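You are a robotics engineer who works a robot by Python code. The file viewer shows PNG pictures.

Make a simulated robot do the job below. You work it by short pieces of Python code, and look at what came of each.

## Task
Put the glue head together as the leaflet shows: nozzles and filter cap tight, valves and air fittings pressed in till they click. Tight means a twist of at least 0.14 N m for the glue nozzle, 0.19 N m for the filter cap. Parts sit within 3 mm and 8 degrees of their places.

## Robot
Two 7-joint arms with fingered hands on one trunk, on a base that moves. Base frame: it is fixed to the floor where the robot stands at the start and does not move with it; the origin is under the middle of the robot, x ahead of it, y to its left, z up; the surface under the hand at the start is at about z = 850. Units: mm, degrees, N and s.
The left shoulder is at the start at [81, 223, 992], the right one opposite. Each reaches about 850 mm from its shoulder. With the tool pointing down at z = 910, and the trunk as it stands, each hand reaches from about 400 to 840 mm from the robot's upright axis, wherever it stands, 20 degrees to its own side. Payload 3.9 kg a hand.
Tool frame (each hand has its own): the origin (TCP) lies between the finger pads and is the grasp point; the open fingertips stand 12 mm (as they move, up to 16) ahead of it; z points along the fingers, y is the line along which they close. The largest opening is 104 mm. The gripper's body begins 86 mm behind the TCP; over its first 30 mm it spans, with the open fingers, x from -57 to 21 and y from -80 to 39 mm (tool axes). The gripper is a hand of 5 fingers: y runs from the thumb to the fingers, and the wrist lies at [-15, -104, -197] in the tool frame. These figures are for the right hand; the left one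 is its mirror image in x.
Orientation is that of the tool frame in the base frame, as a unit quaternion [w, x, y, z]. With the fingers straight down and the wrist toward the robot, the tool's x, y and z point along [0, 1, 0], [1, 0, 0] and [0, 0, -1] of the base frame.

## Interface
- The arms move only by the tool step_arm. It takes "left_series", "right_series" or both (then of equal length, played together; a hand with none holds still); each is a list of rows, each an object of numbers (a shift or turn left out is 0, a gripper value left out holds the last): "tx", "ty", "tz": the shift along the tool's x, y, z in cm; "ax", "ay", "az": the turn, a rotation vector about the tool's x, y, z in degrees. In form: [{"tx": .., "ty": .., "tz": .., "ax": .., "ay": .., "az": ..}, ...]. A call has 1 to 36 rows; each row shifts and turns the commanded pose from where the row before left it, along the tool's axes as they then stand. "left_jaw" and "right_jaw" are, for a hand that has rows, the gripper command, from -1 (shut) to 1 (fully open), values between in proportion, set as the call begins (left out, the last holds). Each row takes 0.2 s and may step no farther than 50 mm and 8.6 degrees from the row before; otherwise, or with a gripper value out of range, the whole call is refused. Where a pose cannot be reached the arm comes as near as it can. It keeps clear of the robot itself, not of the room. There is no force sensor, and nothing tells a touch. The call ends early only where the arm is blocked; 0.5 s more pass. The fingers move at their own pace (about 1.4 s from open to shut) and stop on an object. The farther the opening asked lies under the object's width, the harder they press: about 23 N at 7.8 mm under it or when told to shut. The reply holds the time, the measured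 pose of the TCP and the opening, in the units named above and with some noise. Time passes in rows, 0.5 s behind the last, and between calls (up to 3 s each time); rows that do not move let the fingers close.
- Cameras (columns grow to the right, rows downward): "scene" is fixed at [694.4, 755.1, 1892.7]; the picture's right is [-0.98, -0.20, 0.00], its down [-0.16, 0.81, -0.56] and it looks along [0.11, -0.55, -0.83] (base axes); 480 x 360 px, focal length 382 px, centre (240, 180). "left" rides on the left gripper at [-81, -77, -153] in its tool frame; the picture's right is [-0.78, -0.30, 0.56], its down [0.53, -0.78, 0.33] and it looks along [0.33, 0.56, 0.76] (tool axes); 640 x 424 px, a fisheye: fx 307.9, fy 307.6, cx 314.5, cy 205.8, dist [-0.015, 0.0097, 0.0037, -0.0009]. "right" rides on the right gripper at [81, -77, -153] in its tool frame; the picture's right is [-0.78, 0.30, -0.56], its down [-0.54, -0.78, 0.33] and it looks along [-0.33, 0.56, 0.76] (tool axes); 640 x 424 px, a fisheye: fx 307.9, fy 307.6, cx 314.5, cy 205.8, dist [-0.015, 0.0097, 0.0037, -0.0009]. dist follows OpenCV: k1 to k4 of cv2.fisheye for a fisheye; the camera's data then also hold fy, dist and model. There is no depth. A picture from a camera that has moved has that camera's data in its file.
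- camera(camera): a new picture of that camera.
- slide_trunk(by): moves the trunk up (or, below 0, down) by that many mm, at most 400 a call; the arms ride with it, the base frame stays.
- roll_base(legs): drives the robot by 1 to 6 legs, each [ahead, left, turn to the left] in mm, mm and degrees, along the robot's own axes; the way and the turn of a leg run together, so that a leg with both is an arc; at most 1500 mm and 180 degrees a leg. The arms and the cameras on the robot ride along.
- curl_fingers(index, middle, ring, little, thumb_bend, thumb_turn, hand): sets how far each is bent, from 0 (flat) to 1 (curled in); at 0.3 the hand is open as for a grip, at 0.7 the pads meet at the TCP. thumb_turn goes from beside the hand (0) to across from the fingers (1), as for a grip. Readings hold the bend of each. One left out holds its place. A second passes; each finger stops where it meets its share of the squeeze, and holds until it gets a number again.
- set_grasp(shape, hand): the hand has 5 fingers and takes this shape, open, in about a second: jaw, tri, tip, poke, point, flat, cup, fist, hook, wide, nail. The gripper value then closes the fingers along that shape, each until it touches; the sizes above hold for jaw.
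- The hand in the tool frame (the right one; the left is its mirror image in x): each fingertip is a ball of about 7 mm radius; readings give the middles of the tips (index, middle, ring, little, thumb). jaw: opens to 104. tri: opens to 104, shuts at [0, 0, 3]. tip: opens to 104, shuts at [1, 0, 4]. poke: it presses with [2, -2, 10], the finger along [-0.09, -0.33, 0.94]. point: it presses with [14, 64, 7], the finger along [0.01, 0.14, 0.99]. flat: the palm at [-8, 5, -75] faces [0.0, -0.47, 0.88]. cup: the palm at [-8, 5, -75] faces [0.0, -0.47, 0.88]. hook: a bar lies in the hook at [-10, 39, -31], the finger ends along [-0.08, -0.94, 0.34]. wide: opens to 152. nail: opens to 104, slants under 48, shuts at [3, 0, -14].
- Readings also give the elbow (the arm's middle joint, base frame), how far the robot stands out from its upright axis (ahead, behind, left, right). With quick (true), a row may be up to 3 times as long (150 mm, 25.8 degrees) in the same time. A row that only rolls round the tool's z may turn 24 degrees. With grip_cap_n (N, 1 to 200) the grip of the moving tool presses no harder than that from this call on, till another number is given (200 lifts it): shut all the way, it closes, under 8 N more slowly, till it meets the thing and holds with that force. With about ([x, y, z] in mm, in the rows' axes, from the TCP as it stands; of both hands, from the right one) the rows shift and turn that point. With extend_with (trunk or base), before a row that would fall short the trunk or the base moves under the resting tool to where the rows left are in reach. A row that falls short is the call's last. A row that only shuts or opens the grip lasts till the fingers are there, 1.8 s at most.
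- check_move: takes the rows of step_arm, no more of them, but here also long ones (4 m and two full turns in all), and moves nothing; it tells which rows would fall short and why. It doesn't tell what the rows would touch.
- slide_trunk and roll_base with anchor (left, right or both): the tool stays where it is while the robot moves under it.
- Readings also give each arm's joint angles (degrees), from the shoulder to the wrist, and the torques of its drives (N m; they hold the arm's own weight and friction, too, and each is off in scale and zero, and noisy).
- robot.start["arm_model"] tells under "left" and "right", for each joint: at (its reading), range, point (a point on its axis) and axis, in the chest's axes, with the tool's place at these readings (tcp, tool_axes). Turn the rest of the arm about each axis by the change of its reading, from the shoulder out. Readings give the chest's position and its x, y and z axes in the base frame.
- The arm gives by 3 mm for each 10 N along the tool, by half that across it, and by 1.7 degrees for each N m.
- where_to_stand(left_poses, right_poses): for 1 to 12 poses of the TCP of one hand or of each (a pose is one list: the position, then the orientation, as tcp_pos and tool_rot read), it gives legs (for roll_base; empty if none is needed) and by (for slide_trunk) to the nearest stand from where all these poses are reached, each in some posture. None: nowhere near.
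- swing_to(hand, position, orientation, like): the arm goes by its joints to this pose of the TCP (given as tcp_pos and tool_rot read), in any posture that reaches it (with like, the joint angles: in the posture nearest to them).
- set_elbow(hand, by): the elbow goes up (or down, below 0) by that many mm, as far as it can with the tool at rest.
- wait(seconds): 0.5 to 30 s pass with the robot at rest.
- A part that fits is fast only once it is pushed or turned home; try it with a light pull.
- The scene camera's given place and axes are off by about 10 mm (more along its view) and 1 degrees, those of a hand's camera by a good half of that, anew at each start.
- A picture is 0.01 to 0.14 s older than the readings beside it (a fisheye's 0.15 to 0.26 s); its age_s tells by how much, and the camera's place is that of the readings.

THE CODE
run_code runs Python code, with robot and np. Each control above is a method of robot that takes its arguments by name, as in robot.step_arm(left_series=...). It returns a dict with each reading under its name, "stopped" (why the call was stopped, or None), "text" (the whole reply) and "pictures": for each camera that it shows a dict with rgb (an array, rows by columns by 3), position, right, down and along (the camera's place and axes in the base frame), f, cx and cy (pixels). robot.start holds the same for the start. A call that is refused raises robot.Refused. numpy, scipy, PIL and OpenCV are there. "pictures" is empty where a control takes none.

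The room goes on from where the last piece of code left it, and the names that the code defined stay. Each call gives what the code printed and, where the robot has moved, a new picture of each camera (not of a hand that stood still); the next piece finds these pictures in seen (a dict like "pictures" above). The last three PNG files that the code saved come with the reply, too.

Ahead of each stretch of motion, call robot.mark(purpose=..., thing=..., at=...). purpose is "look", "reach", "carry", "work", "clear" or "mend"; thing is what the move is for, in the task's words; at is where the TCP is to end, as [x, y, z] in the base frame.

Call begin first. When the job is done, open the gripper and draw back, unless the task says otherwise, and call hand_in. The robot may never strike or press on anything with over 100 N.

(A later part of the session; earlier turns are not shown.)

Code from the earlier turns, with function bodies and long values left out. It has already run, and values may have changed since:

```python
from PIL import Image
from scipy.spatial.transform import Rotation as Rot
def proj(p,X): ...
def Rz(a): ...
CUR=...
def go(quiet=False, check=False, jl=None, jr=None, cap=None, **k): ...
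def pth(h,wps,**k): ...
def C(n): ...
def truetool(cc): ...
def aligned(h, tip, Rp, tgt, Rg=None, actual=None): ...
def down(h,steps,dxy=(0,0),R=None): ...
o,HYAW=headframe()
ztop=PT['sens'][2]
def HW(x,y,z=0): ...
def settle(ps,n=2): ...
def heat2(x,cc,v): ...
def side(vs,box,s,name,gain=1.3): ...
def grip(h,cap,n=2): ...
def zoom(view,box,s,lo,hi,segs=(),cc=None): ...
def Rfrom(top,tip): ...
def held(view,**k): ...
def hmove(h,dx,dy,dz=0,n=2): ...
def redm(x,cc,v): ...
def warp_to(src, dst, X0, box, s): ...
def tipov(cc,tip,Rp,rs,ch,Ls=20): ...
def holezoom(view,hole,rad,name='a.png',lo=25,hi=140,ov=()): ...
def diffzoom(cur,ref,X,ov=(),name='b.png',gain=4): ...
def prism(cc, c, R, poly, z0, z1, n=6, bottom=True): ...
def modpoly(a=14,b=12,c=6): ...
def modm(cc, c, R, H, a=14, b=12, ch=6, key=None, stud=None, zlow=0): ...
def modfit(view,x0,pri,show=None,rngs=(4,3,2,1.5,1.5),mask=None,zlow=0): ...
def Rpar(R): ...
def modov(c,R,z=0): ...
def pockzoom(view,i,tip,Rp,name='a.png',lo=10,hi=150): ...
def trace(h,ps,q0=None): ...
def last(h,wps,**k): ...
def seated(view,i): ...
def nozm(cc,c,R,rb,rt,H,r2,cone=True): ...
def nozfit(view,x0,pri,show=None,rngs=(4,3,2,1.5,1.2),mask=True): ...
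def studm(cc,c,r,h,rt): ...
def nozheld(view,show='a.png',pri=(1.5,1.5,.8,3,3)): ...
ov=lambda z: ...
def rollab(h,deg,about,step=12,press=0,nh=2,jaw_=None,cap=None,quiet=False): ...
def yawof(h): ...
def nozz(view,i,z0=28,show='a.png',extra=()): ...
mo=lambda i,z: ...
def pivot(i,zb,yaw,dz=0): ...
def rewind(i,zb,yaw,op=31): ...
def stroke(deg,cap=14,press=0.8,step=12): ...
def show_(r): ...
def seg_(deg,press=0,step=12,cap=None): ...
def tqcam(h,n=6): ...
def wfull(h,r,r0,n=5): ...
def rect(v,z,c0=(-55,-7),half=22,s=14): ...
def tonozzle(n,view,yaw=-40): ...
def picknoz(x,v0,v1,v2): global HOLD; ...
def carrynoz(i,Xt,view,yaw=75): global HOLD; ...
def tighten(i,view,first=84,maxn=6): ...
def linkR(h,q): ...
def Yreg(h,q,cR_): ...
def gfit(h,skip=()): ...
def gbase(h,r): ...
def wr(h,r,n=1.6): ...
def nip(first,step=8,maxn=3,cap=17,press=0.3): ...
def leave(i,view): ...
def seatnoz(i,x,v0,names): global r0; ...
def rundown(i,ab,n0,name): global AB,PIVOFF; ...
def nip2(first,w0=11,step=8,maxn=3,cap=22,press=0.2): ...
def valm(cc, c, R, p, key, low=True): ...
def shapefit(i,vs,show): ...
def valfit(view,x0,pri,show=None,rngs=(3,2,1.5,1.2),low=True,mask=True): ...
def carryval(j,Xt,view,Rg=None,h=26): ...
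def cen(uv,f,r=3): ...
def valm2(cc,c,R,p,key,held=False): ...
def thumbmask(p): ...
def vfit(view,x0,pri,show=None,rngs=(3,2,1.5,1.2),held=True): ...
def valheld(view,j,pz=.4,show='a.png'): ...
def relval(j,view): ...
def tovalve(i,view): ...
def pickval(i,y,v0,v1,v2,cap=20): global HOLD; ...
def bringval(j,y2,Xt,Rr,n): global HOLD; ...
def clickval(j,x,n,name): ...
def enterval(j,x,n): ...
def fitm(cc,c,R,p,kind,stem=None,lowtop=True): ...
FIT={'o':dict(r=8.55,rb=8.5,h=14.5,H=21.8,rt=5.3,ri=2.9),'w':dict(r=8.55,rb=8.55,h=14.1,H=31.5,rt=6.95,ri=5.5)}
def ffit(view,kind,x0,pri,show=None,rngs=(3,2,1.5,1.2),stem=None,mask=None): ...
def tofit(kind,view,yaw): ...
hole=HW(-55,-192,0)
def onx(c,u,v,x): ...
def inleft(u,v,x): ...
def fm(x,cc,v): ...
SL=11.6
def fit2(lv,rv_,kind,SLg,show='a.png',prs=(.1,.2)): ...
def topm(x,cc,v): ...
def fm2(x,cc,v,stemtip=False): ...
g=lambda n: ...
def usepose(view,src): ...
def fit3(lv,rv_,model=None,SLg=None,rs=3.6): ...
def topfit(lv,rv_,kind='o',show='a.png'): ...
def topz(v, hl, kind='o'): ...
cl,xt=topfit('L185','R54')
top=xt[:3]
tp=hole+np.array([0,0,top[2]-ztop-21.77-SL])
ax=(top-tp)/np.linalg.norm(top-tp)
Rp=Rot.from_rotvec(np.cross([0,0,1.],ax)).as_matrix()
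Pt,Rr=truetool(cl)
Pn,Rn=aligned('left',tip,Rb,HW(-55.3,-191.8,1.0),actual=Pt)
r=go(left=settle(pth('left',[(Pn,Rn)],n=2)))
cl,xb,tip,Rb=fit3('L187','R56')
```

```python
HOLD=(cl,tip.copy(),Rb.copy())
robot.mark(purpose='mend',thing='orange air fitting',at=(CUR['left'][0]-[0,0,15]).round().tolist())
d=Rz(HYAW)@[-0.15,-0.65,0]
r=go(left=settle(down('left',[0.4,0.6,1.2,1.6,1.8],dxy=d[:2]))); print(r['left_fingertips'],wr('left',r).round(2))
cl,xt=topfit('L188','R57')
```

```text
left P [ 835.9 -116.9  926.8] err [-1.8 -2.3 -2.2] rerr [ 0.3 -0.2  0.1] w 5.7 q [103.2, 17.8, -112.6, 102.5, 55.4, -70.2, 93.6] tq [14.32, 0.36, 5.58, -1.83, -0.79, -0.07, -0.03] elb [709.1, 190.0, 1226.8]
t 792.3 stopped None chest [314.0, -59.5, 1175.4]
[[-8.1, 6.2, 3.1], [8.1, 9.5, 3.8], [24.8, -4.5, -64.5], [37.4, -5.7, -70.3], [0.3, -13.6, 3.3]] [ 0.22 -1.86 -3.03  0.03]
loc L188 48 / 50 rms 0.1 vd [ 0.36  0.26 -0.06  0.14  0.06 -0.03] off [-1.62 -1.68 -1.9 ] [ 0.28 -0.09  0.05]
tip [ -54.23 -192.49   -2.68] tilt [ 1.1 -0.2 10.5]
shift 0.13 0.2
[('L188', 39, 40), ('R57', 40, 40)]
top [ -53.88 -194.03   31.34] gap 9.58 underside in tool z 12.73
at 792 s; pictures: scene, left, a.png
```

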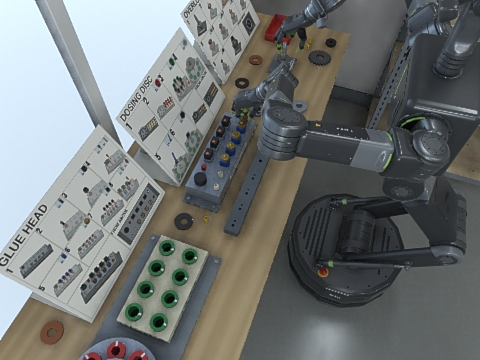

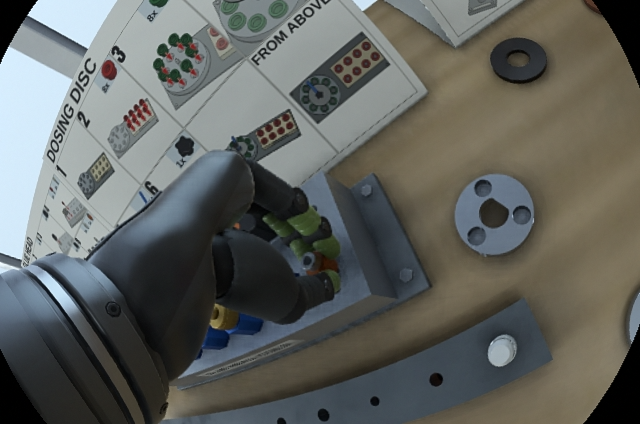

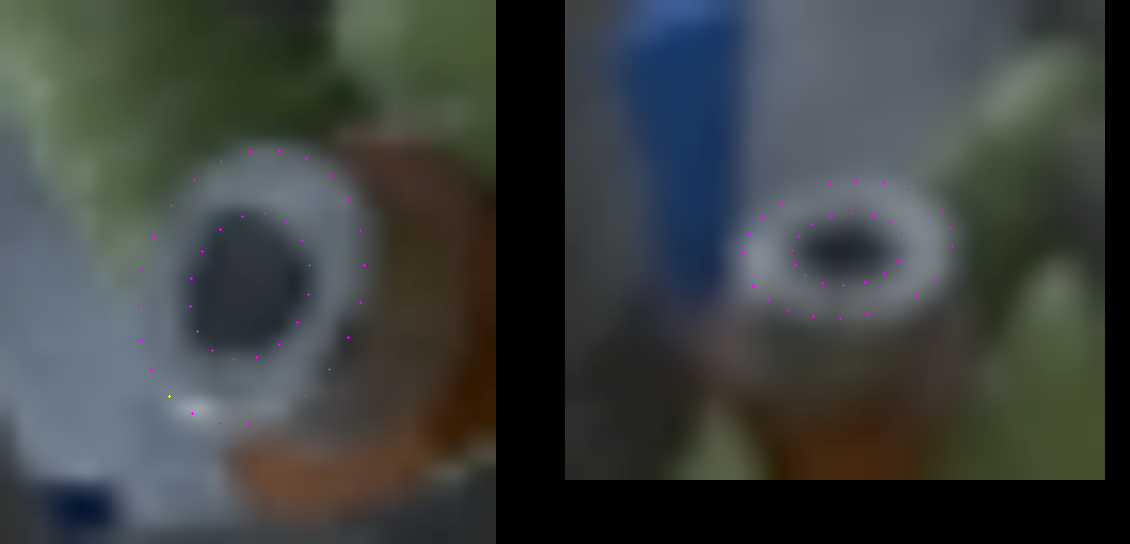

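```python
def sethold(cl,xt,kind='o'):
    global HOLD
    top=xt[:3]; tp=hole+np.array([0,0,top[2]-ztop-FIT[kind]['H']-SL]); ax=(top-tp)/np.linalg.norm(top-tp)
    HOLD=(cl,tp,Rot.from_rotvec(np.cross([0,0,1.],ax)).as_matrix())
sethold(cl,xt)
robot.mark(purpose='work',thing='orange air fitting',at=(CUR['left'][0]-[0,0,10]).round().tolist())
d=Rz(HYAW)@[-0.45,0.8,0]
r=go(left=settle(down('left',[1.5,2,2],dxy=d[:2]))); print(r['left_fingertips'],wr('left',r).round(2))
cl,xt=topfit('L189','R58')
```

```text
left P [ 834.5 -116.2  924. ] err [-2.9 -2.4  0.5] rerr [-0.2 -0.5  0.1] w 5.8 q [102.8, 18.1, -112.8, 102.7, 54.5, -70.1, 94.1] tq [12.51, 1.58, 3.97, -1.19, -0.34, -0.32, -0.08] elb [709.4, 193.3, 1225.6]
t 793.4 stopped None chest [313.7, -59.7, 1175.5]
[[-8.0, 5.8, 4.4], [8.1, 9.5, 3.8], [24.8, -4.5, -64.5], [37.4, -5.7, -70.3], [0.3, -13.6, 3.3]] [-1.34 -0.78 -6.22  0.02]
loc L189 46 / 47 rms 0.16 vd [ 0.89  0.1  -0.34  0.03 -0.02 -0.06] off [-1.65 -1.89 -0.  ] [ 0.04 -0.35 -0.05]
tip [ -55.31 -191.49   -5.64] tilt [ 3.4  1.3 10.4]
shift 0.29 0.02
[('L189', 39, 39), ('R58', 39, 40)]
top [ -53.62 -192.31   27.02] gap 5.26 underside in tool z 13.45
at 793 s; pictures: scene, left, a.png
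```

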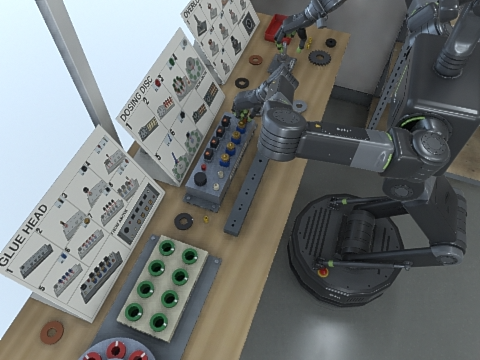

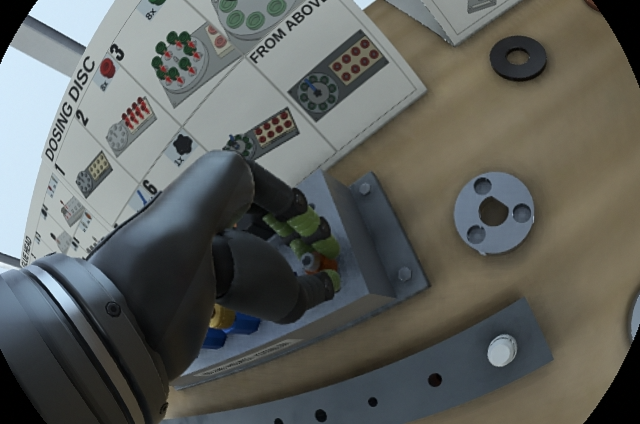

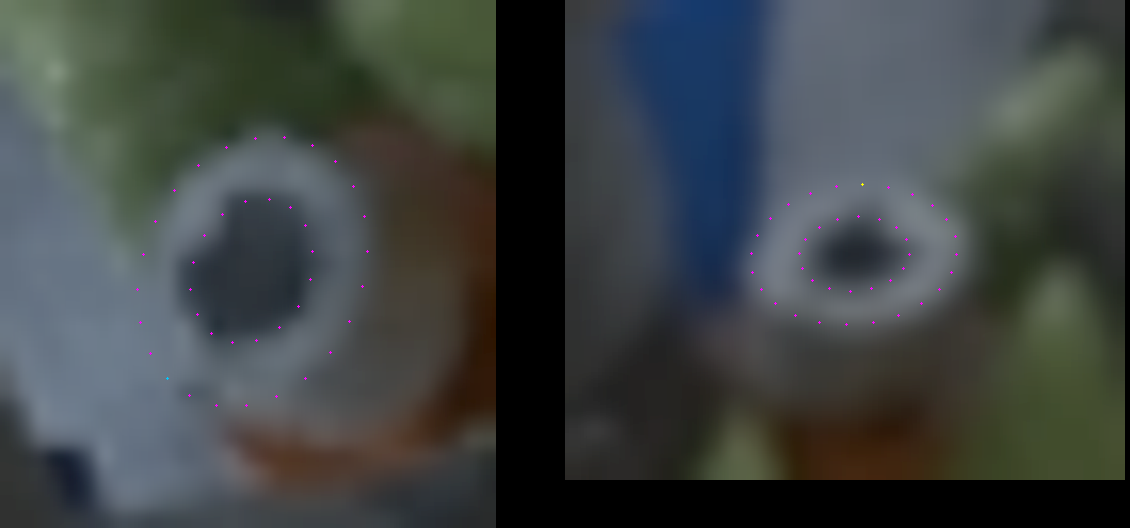

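```python
sethold(cl,xt)
d=Rz(HYAW)@[-0.5,0.0,0]
r=go(left=settle(down('left',[1.5,1.5,1.5],dxy=d[:2]))); print(r['left_fingertips'],wr('left',r).round(2))
cl,xt=topfit('L190','R59'); print(topz('R59',hole))
```

```text
left P [ 835.4 -116.2  921.6] err [-1.5 -2.5  2.6] rerr [-0.1 -0.4  0. ] w 5.7 q [102.4, 17.9, -112.8, 102.6, 54.1, -70.1, 94.2] tq [10.47, 0.0, 2.71, -1.22, 0.18, -0.06, -0.08] elb [709.5, 191.9, 1223.4]
t 794.5 stopped None chest [312.4, -59.0, 1176.3]
[[-7.4, 5.6, 3.7], [8.1, 9.5, 3.8], [24.8, -4.5, -64.5], [37.4, -5.7, -70.3], [0.3, -13.6, 3.3]] [  0.41  -1.23 -11.16  -0.01]
loc L190 38 / 41 rms 0.13 vd [ 0.71  0.31 -0.25  0.15  0.1  -0.03] off [-1.04 -2.19  2.17] [ 0.09 -0.45 -0.  ]
tip [ -54.82 -192.16   -8.66] tilt [ 0.8  2.2 10.5]
shift 0.73 0.01
[('L190', 40, 40), ('R59', 36, 37)]
top [ -54.12 -193.38   26.15] gap 4.38 underside in tool z 12.0
[('R59', 30, 40)]
[ -53.45 -191.71   24.23]
at 795 s; pictures: scene, a.png
```

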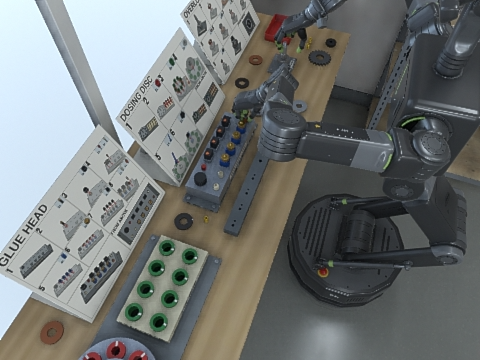

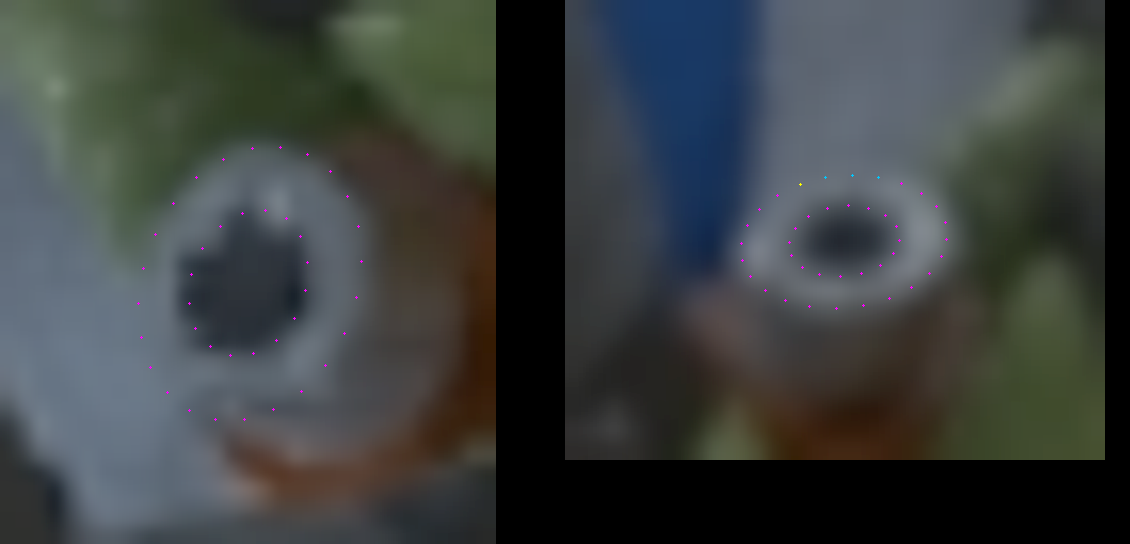

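```python
sethold(cl,xt)
d=Rz(HYAW)@[-0.3,0.4,0]
r=go(left=settle(down('left',[1.5,1.5,1.5],dxy=d[:2]))); print(r['left_fingertips'],wr('left',r).round(2))
cl,xt=topfit('L191','R60'); print(topz('R60',hole))
```

```text
left P [ 835.4 -116.2  918.2] err [-1.3 -3.   3.7] rerr [-0.1 -0.6  0. ] w 5.7 q [103.0, 17.6, -113.9, 102.7, 54.0, -69.4, 95.1] tq [9.81, -0.77, 2.45, -0.96, 0.37, 0.19, -0.05] elb [708.7, 189.5, 1224.2]
t 795.6 stopped None chest [313.7, -59.2, 1174.6]
[[-7.4, 5.6, 3.7], [8.1, 9.5, 3.8], [24.8, -4.5, -64.5], [37.4, -5.7, -70.3], [0.3, -13.6, 3.3]] [  1.64  -1.03 -12.69  -0.02]
loc L191 39 / 39 rms 0.16 vd [ 0.47  0.28 -0.24  0.22  0.06 -0.03] off [-1.38 -2.65  3.45] [ 0.07 -0.51  0.  ]
tip [ -55.52 -192.11  -10.44] tilt [ 2.5  1.2 10.5]
shift 0.83 -0.11
[('L191', 37, 38), ('R60', 40, 40)]
top [ -54.16 -192.34   21.86] gap 0.1 underside in tool z 13.06
[('R60', 38, 38)]
[ -53.82 -191.78   21.19]
at 796 s; pictures: scene, left, a.png
```

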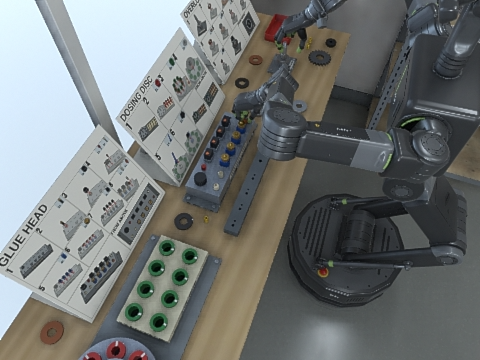

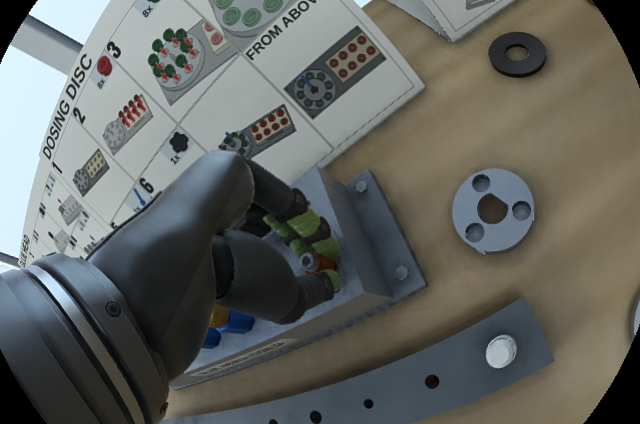

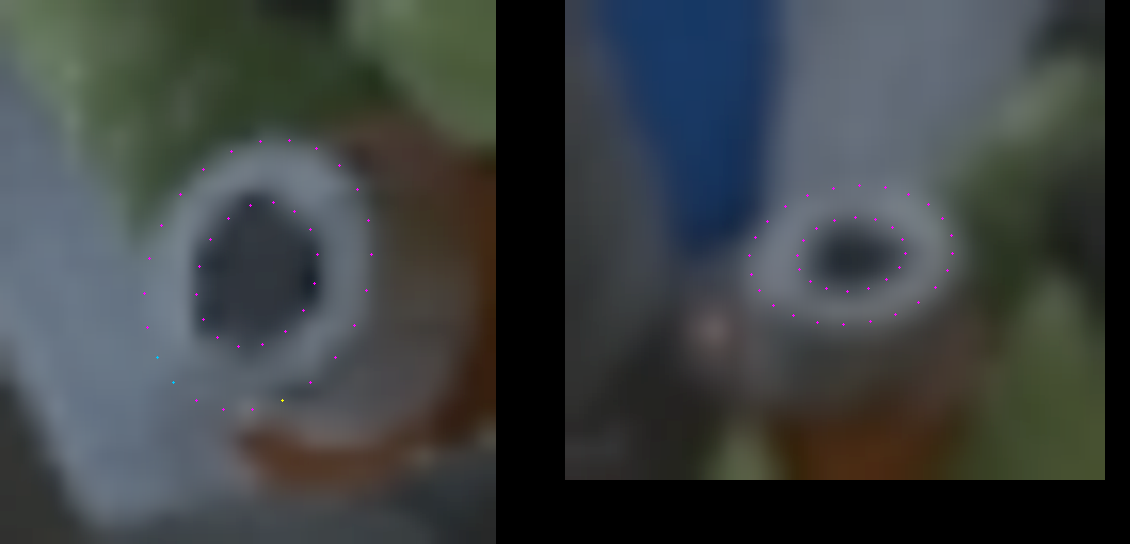

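```python
sethold(cl,xt)
d=Rz(HYAW)@[-0.2,0.3,0]
r=go(left=settle(down('left',[1.5,1.5,1.5,1.2],dxy=d[:2]))); print(r['left_fingertips'],wr('left',r).round(2))
cl,xt=topfit('L192','R61'); print(topz('R61',hole))
u,v=proj(C('R61'),hole).round().astype(int)
Image.fromarray(np.hstack([zoom(n,(u-22,v-24,u+22,v+12),16,10,110) for n in ('R50','R61')])).save('b.png')
```

```text
left P [ 835.2 -116.2  918. ] err [-1.4 -3.3  9.2] rerr [-0.2 -0.8 -0.1] w 5.9 q [102.8, 17.7, -113.8, 102.6, 53.8, -69.2, 95.0] tq [6.53, 0.16, -0.07, -0.03, 0.98, 0.15, -0.15] elb [709.2, 191.0, 1222.1]
t 796.9 stopped None chest [311.6, -59.0, 1175.0]
[[-7.4, 5.6, 3.7], [7.8, 11.1, 4.5], [24.8, -4.5, -64.5], [37.4, -5.7, -70.3], [-0.3, -12.9, 3.0]] [  0.88  -0.36 -19.15   0.04]
loc L192 38 / 39 rms 0.17 vd [ 0.39  0.23 -0.27  0.17  0.09 -0.01] off [-1.43 -2.95  9.07] [-0.12 -0.57 -0.05]
tip [ -55.16 -192.09  -11.6 ] tilt [ 0.5  1.3 10.4]
shift 1.33 -0.36
[('L192', 40, 40), ('R61', 39, 39)]
top [ -53.75 -191.89   21.1 ] gap -0.66 underside in tool z 13.74
[('R61', 38, 39)]
[ -53.82 -191.78   20.84]
at 797 s; pictures: scene, a.png, b.png
```

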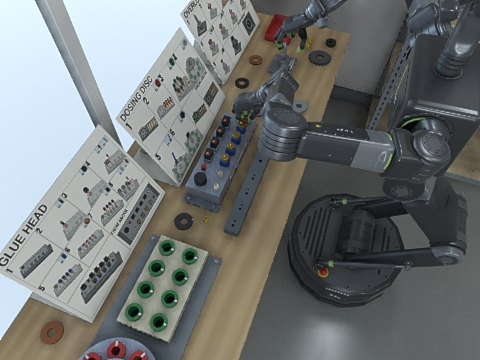

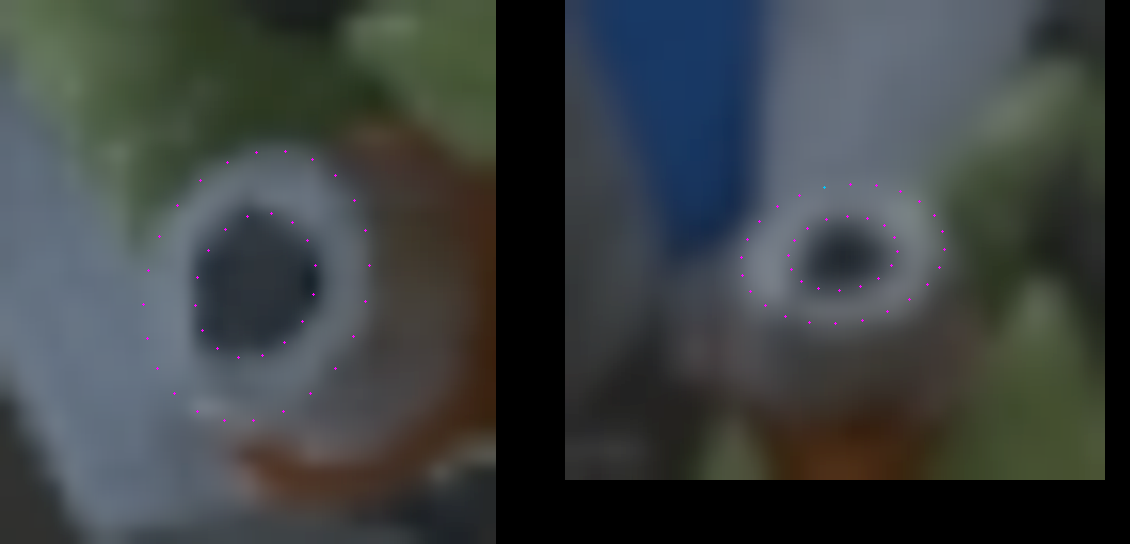

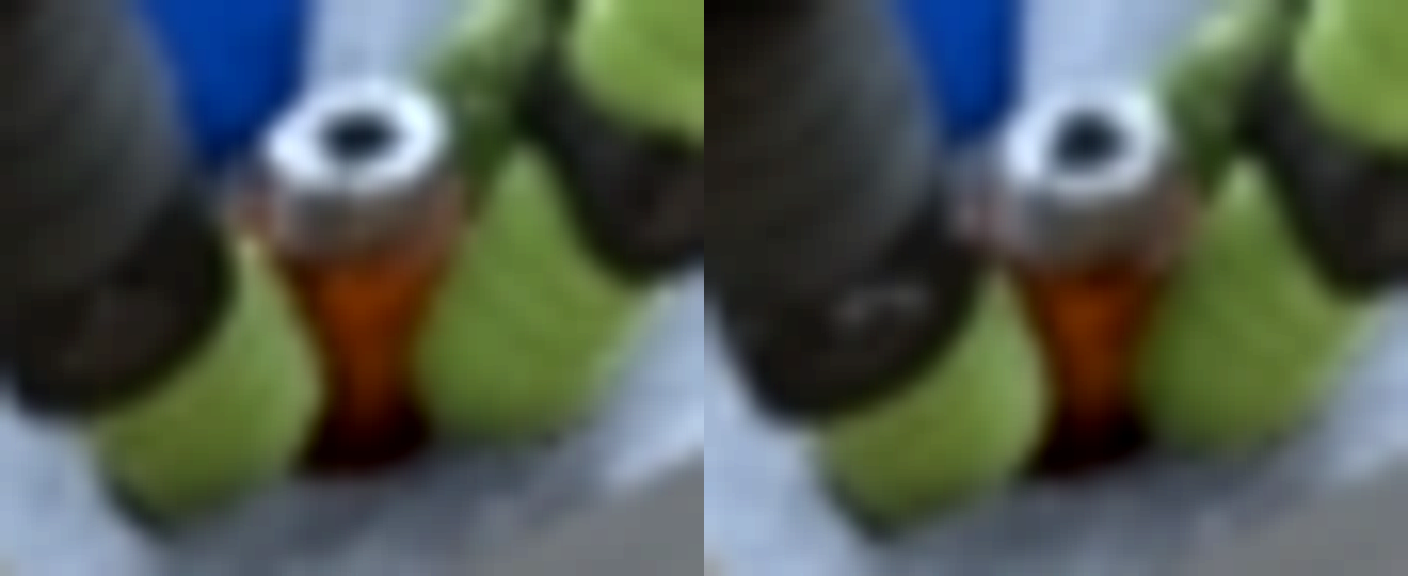

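```python
sethold(cl,xt)
robot.mark(purpose='work',thing='orange air fitting',at=(CUR['left'][0]+[0,0,12]).round().tolist())
r=go(left=settle(down('left',[-5,-5,-3.2,-2]))); print(r['left_fingertips'],wr('left',r).round(2))
cl,xt=topfit('L193','R62'); print(topz('R62',hole))
Image.fromarray(np.hstack([zoom(n,(u-22,v-24,u+22,v+12),16,10,110) for n in ('R61','R62')])).save('b.png')
```

```text
left P [ 834.7 -115.7  918.3] err [-1.9 -2.8 -5.7] rerr [ 0.1 -0.1  0.1] w 5.1 q [103.1, 18.0, -113.4, 103.0, 54.5, -69.7, 94.5] tq [16.66, 1.71, 6.71, -1.5, -1.24, -0.74, -0.02] elb [709.8, 191.1, 1227.1]
t 798.2 stopped None chest [314.8, -59.7, 1174.2]
[[-7.9, 5.6, 3.8], [7.8, 11.1, 4.5], [24.8, -4.5, -64.5], [37.4, -5.7, -70.3], [-0.3, -12.9, 3.0]] [-2.81  0.08  3.3  -0.05]
loc L193 37 / 39 rms 0.15 vd [ 0.84  0.33 -0.3   0.17  0.06 -0.11] off [-1.08 -1.68 -5.66] [ 0.14 -0.02 -0.11]
tip [ -55.14 -190.61  -11.77] tilt [ 0.2  2.7 10.4]
shift -0.45 0.34
[('L193', 40, 40), ('R62', 39, 39)]
top [ -54.79 -191.77   22.51] gap 0.75 underside in tool z 12.8
[('R62', 40, 40)]
[ -54.93 -191.99   22.86]
at 798 s; pictures: scene, a.png, b.png
```

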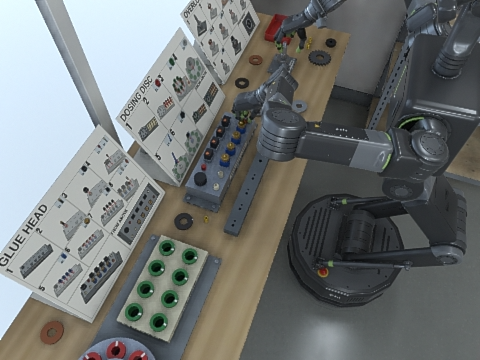

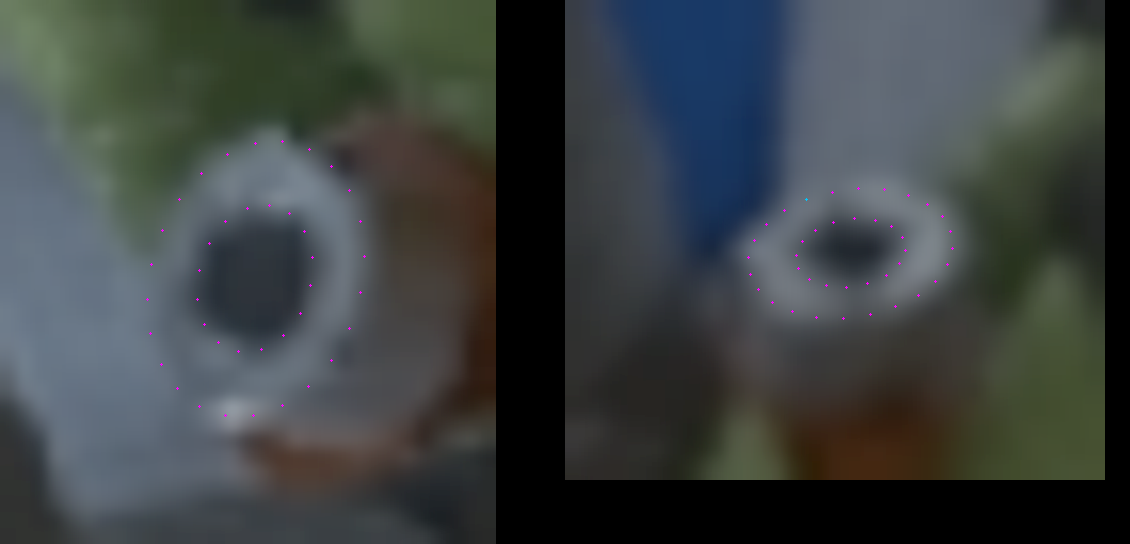

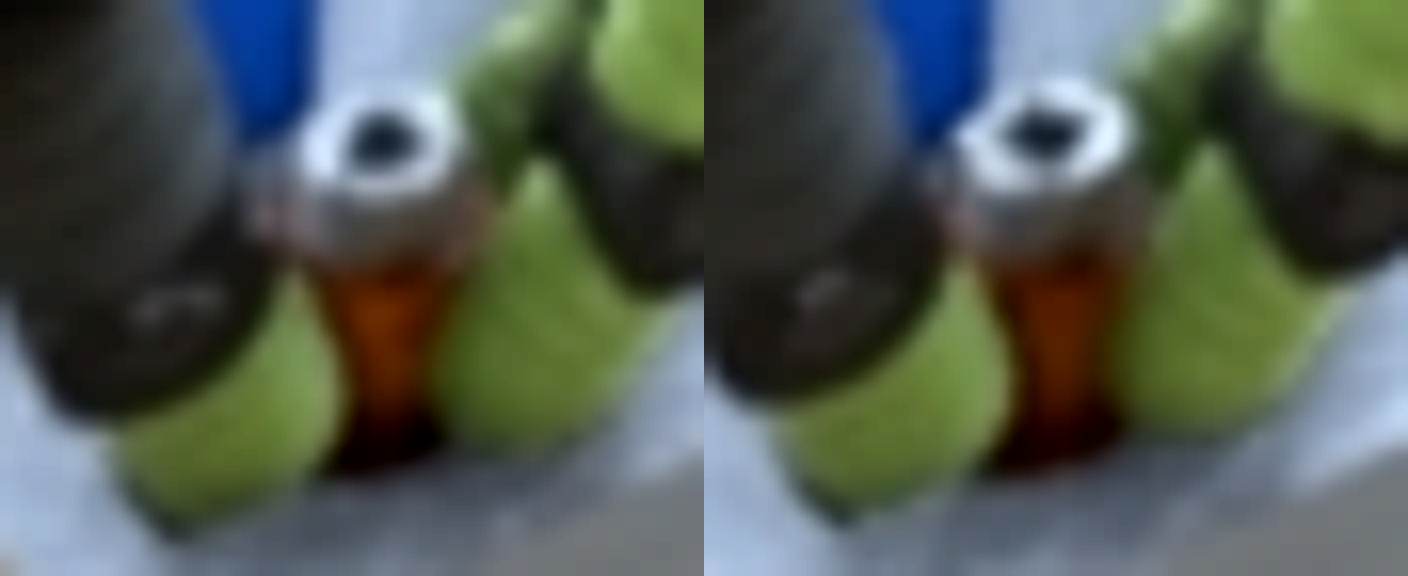

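```python
sethold(cl,xt)
d=Rz(HYAW)@[0,0.4,0]
r=go(left=settle(down('left',[-1.2,-1.2],dxy=d[:2]))); print(r['left_fingertips'],wr('left',r).round(2))
cl,xt=topfit('L194','R63'); print(topz('R63',hole))
Image.fromarray(np.hstack([zoom(n,(u-22,v-24,u+22,v+12),16,10,110) for n in ('R62','R63')])).save('b.png')
```

```text
left P [ 834.6 -115.4  918.9] err [-2.  -2.9 -7.5] rerr [0.1 0.  0.1] w 4.9 q [103.1, 18.2, -113.3, 103.2, 54.7, -69.8, 94.4] tq [18.43, 2.36, 7.96, -1.87, -1.48, -0.82, -0.07] elb [707.7, 194.5, 1224.8]
t 799.1 stopped None chest [315.3, -59.9, 1174.2]
[[-7.9, 5.6, 3.8], [7.8, 11.1, 4.5], [24.8, -4.5, -64.5], [37.4, -5.7, -70.3], [-0.3, -12.9, 3.0]] [-3.74  0.35  7.29  0.02]
loc L194 38 / 43 rms 0.15 vd [ 0.86  0.35 -0.15  0.23 -0.08 -0.02] off [-1.14 -1.47 -7.38] [ 0.31 -0.08 -0.  ]
tip [ -55.1  -191.33  -10.16] tilt [-0.2  0.4 10.6]
shift -0.49 0.36
[('L194', 40, 40), ('R63', 39, 39)]
top [ -54.88 -190.99   23.02] gap 1.26 underside in tool z 12.97
[('R63', 40, 40)]
[ -55.41 -192.08   24.16]
at 799 s; pictures: scene, a.png, b.png
```

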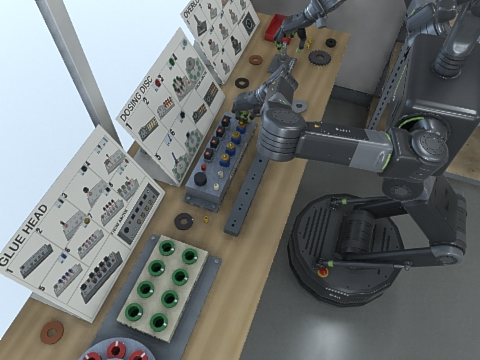

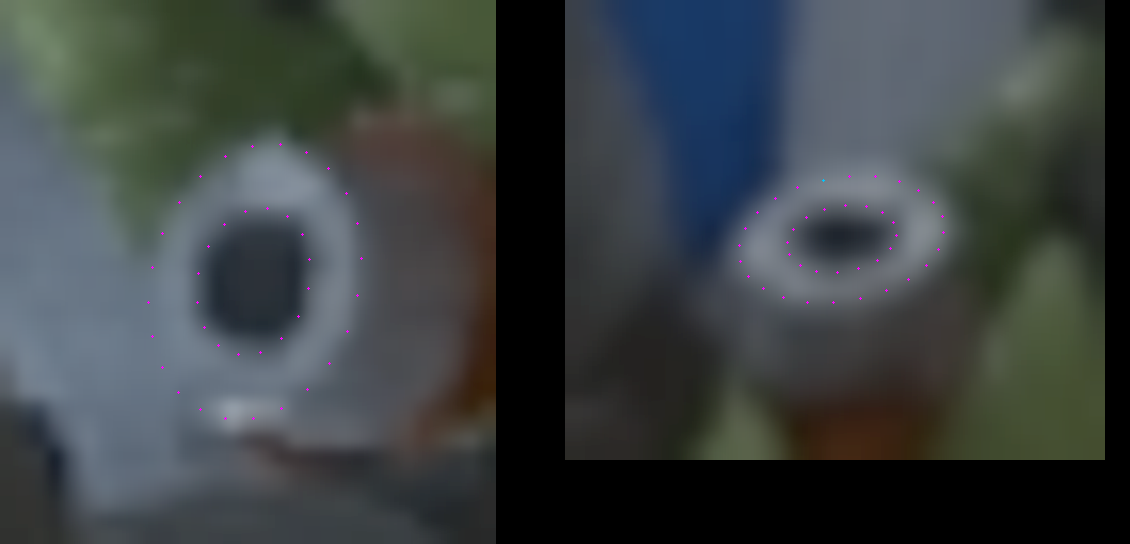

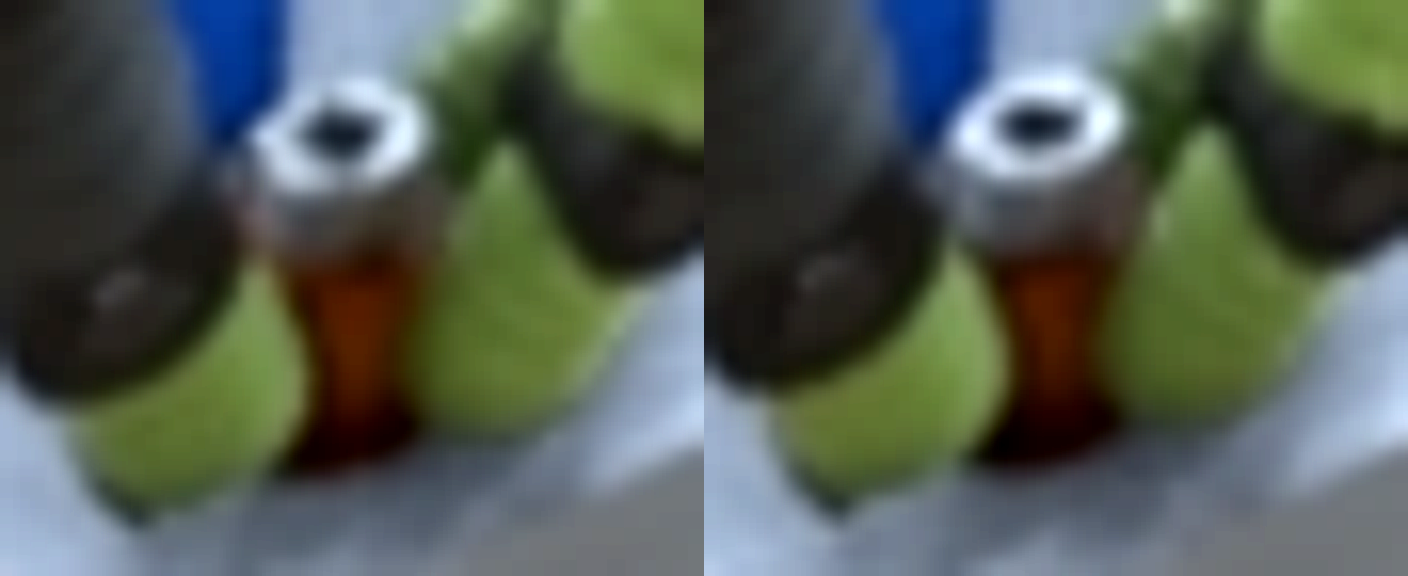

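```python
sethold(cl,xt)
r=go(left=hmove('left',0,-1.5,0.3)); print(r['left_fingertips'],wr('left',r).round(2))
cl,xt=topfit('L195','R64'); print(topz('R64',hole))
Image.fromarray(np.hstack([zoom(n,(u-22,v-24,u+22,v+12),16,10,110) for n in ('R63','R64')])).save('b.png')
```

```text
left P [ 834.7 -114.5  920.3] err [-1.7 -0.5 -6.4] rerr [0.2 0.1 0.1] w 4.9 q [103.1, 17.9, -113.2, 103.0, 55.0, -70.0, 94.3] tq [19.63, 0.64, 9.68, -1.77, -1.6, -0.32, 0.02] elb [708.0, 192.9, 1225.1]
t 799.8 stopped None chest [315.5, -59.3, 1174.1]
[[-7.9, 5.6, 3.8], [7.8, 11.1, 4.5], [24.8, -4.5, -64.5], [37.4, -5.7, -70.3], [-0.3, -12.9, 3.0]] [-1.24  0.83 10.13  0.01]
loc L195 42 / 43 rms 0.14 vd [ 0.27 -0.01 -0.06 -0.01 -0.09 -0.06] off [-1.29 -0.94 -6.32] [0.14 0.06 0.06]
tip [ -55.29 -193.09   -8.98] tilt [-1.9  0.5 10.5]
shift -0.15 0.56
[('L195', 39, 39), ('R64', 39, 39)]
top [ -54.65 -191.52   23.34] gap 1.58 underside in tool z 14.01
[('R64', 39, 39)]
[ -54.95 -191.99   23.66]
at 800 s; pictures: scene, a.png, b.png
```

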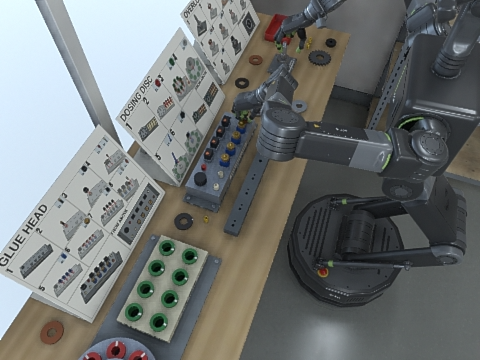

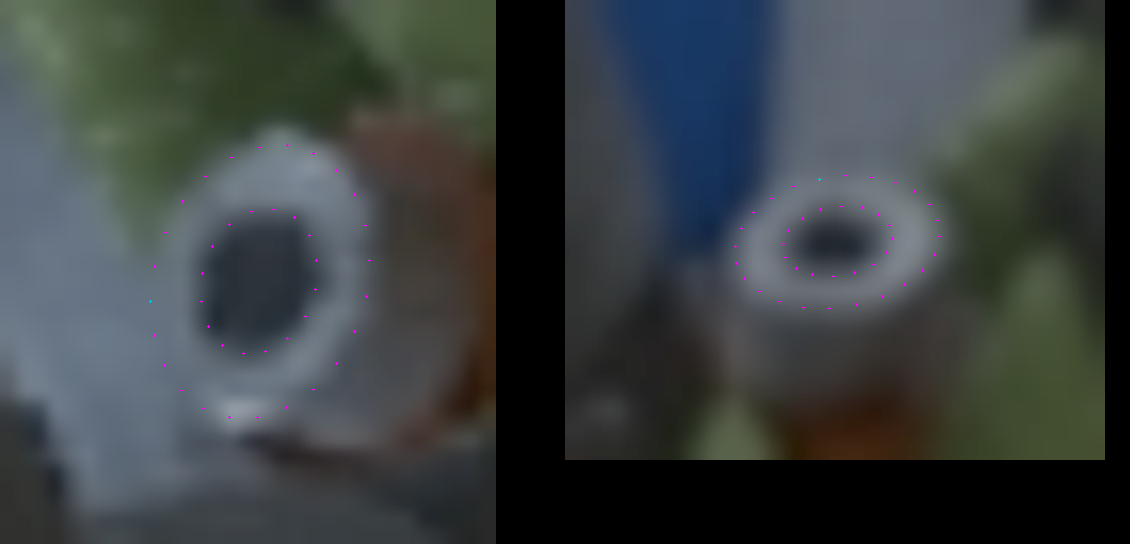

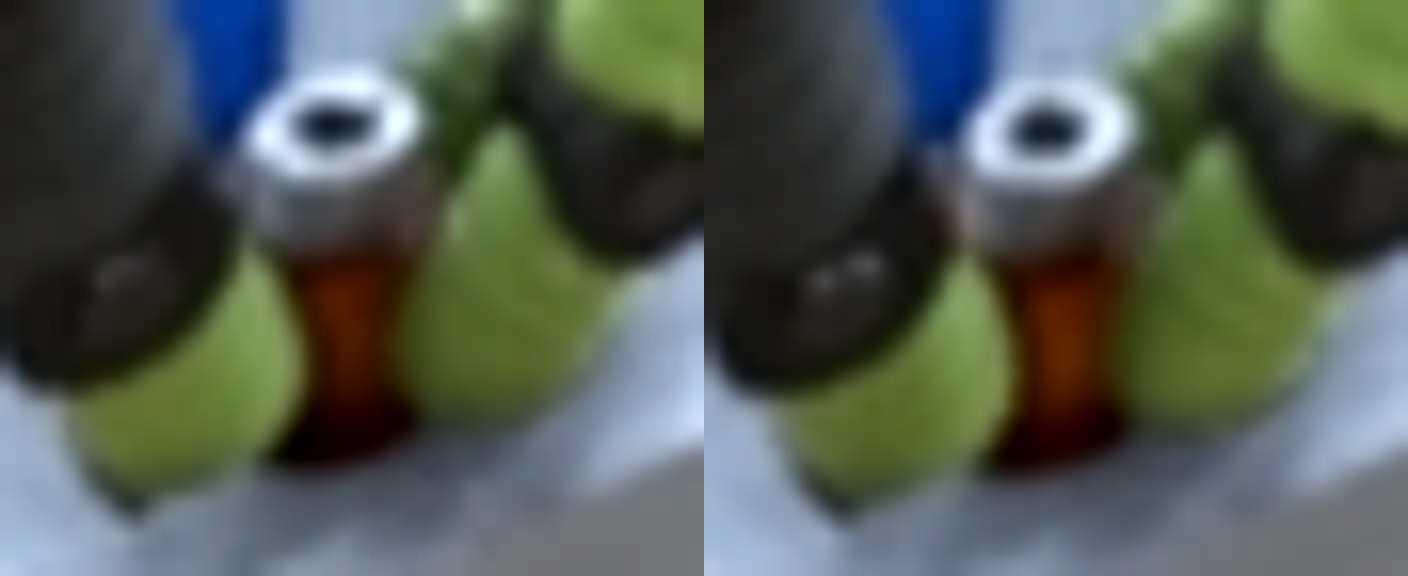

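```python
sethold(cl,xt)
r=go(left=settle(down('left',[2,2,1.7]))); print(r['left_fingertips'],wr('left',r).round(2))
cl,xt=topfit('L196','R65'); print(topz('R65',hole))
Image.fromarray(np.hstack([zoom(n,(u-22,v-24,u+22,v+12),16,10,110) for n in ('R64','R65')])).save('b.png')
```

```text
left P [ 834.8 -115.6  919.1] err [-1.6 -1.6 -1.9] rerr [ 0.1 -0.1  0.1] w 6.1 q [102.8, 17.9, -113.1, 102.7, 54.6, -69.9, 94.3] tq [13.61, 0.89, 5.02, -0.99, -0.65, -0.12, 0.02] elb [708.8, 192.6, 1222.2]
t 801.3 stopped None chest [314.1, -59.0, 1175.8]
[[-9.0, 5.0, 3.3], [9.2, 10.8, 3.6], [24.8, -4.5, -64.5], [37.4, -5.7, -70.3], [-0.3, -12.9, 3.0]] [-0.11 -0.8  -3.9  -0.03]
loc L196 37 / 40 rms 0.13 vd [ 0.62  0.23 -0.31  0.15  0.04 -0.18] off [-1.   -1.43 -2.08] [ 0.18 -0.08 -0.02]
tip [ -54.56 -192.4   -11.48] tilt [-0.7  0.5 10.4]
shift -0.17 0.1
[('L196', 39, 39), ('R65', 39, 39)]
top [ -54.16 -192.3    23.51] gap 1.75 underside in tool z 12.39
[('R65', 39, 39)]
[ -53.96 -191.81   23.1 ]
at 801 s; pictures: scene, a.png, b.png
```

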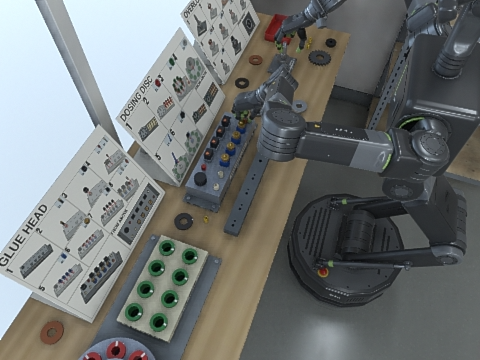

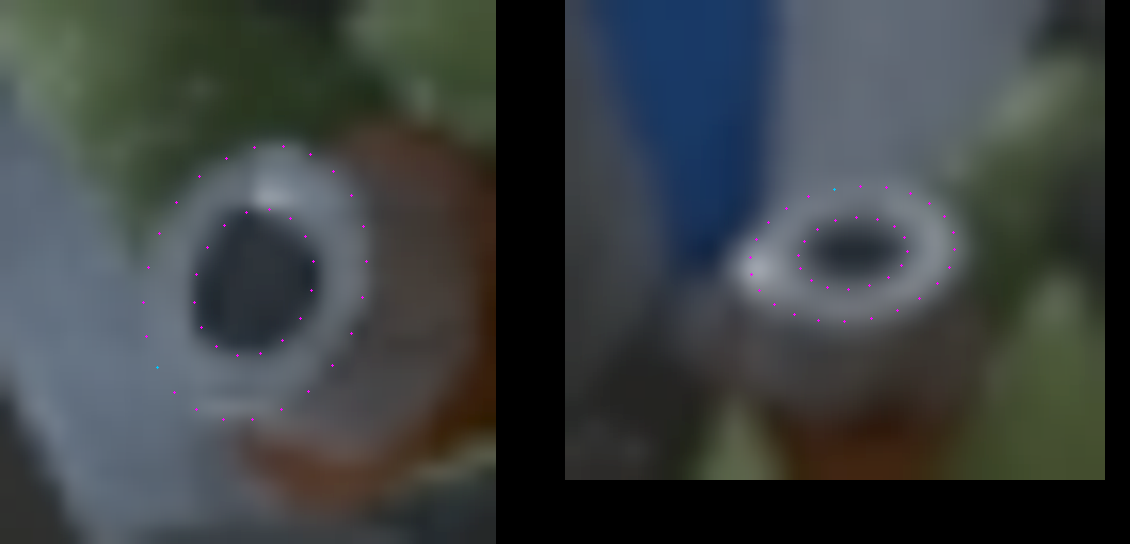

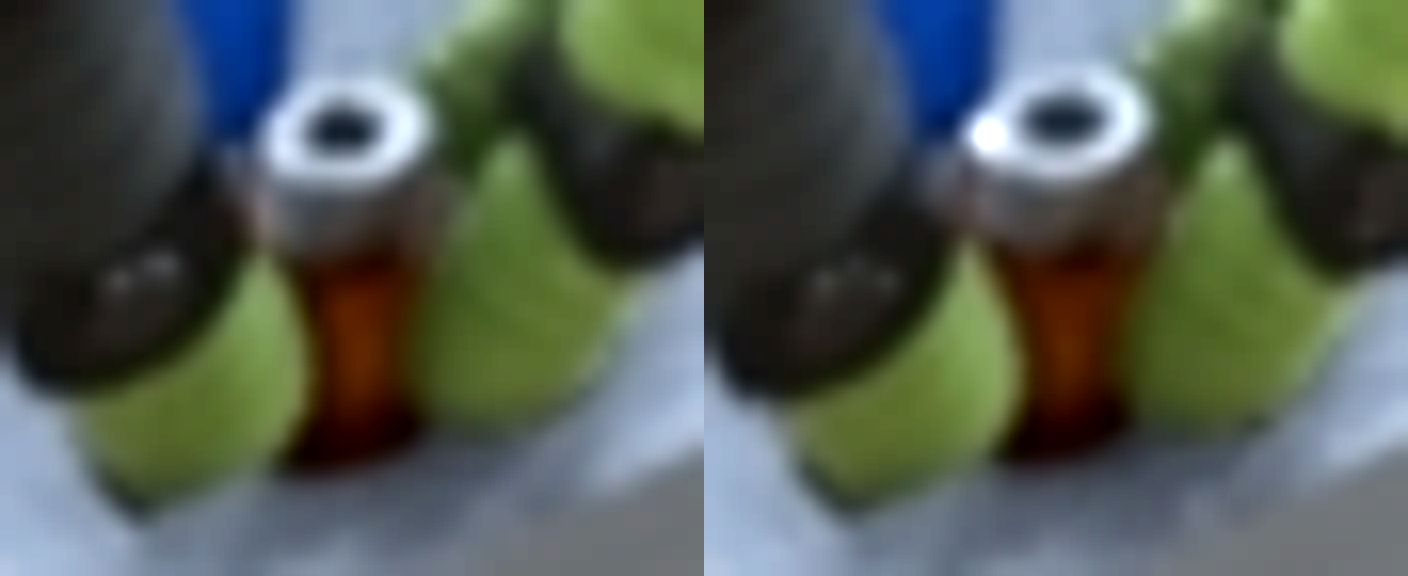

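```python
sethold(cl,xt)
d=Rz(HYAW)@[-0.4,0.3,0]
r=go(left=settle(down('left',[3,3,2.5,2,2,1.5],dxy=d[:2]))); print(r['left_fingertips'],wr('left',r).round(2))
cl,xt=topfit('L197','R66'); print(topz('R66',hole))
Image.fromarray(np.hstack([zoom(n,(u-22,v-24,u+22,v+12),16,10,110) for n in ('R65','R66')])).save('b.png')
```

```text
left P [ 834.7 -116.4  916.3] err [-1.3 -2.8  9.3] rerr [-0.2 -0.5 -0. ] w 6.8 q [102.1, 17.9, -113.0, 102.4, 53.6, -69.7, 94.5] tq [5.46, -0.51, -0.78, 0.0, 1.31, 0.1, -0.19] elb [710.1, 191.5, 1218.4]
t 803.0 stopped None chest [311.0, -58.5, 1174.2]
[[-7.5, 6.2, 3.8], [10.7, 10.6, 3.8], [24.8, -4.5, -64.5], [37.4, -5.7, -70.3], [1.1, -13.4, 2.0]] [  1.01  -0.06 -21.21   0.03]
loc L197 41 / 41 rms 0.14 vd [ 0.25  0.23 -0.    0.2  -0.02 -0.16] off [-0.91 -2.55  9.67] [-0.16 -0.5  -0.04]
tip [ -54.91 -192.9   -12.13] tilt [ 0.3  0.9 10.4]
shift 1.2 -0.48
[('L197', 40, 40), ('R66', 39, 39)]
top [ -53.06 -191.37   20.31] gap -1.45 underside in tool z 13.33
[('R66', 39, 39)]
[ -53.27 -191.68   20.55]
at 803 s; pictures: scene, a.png, b.png
```

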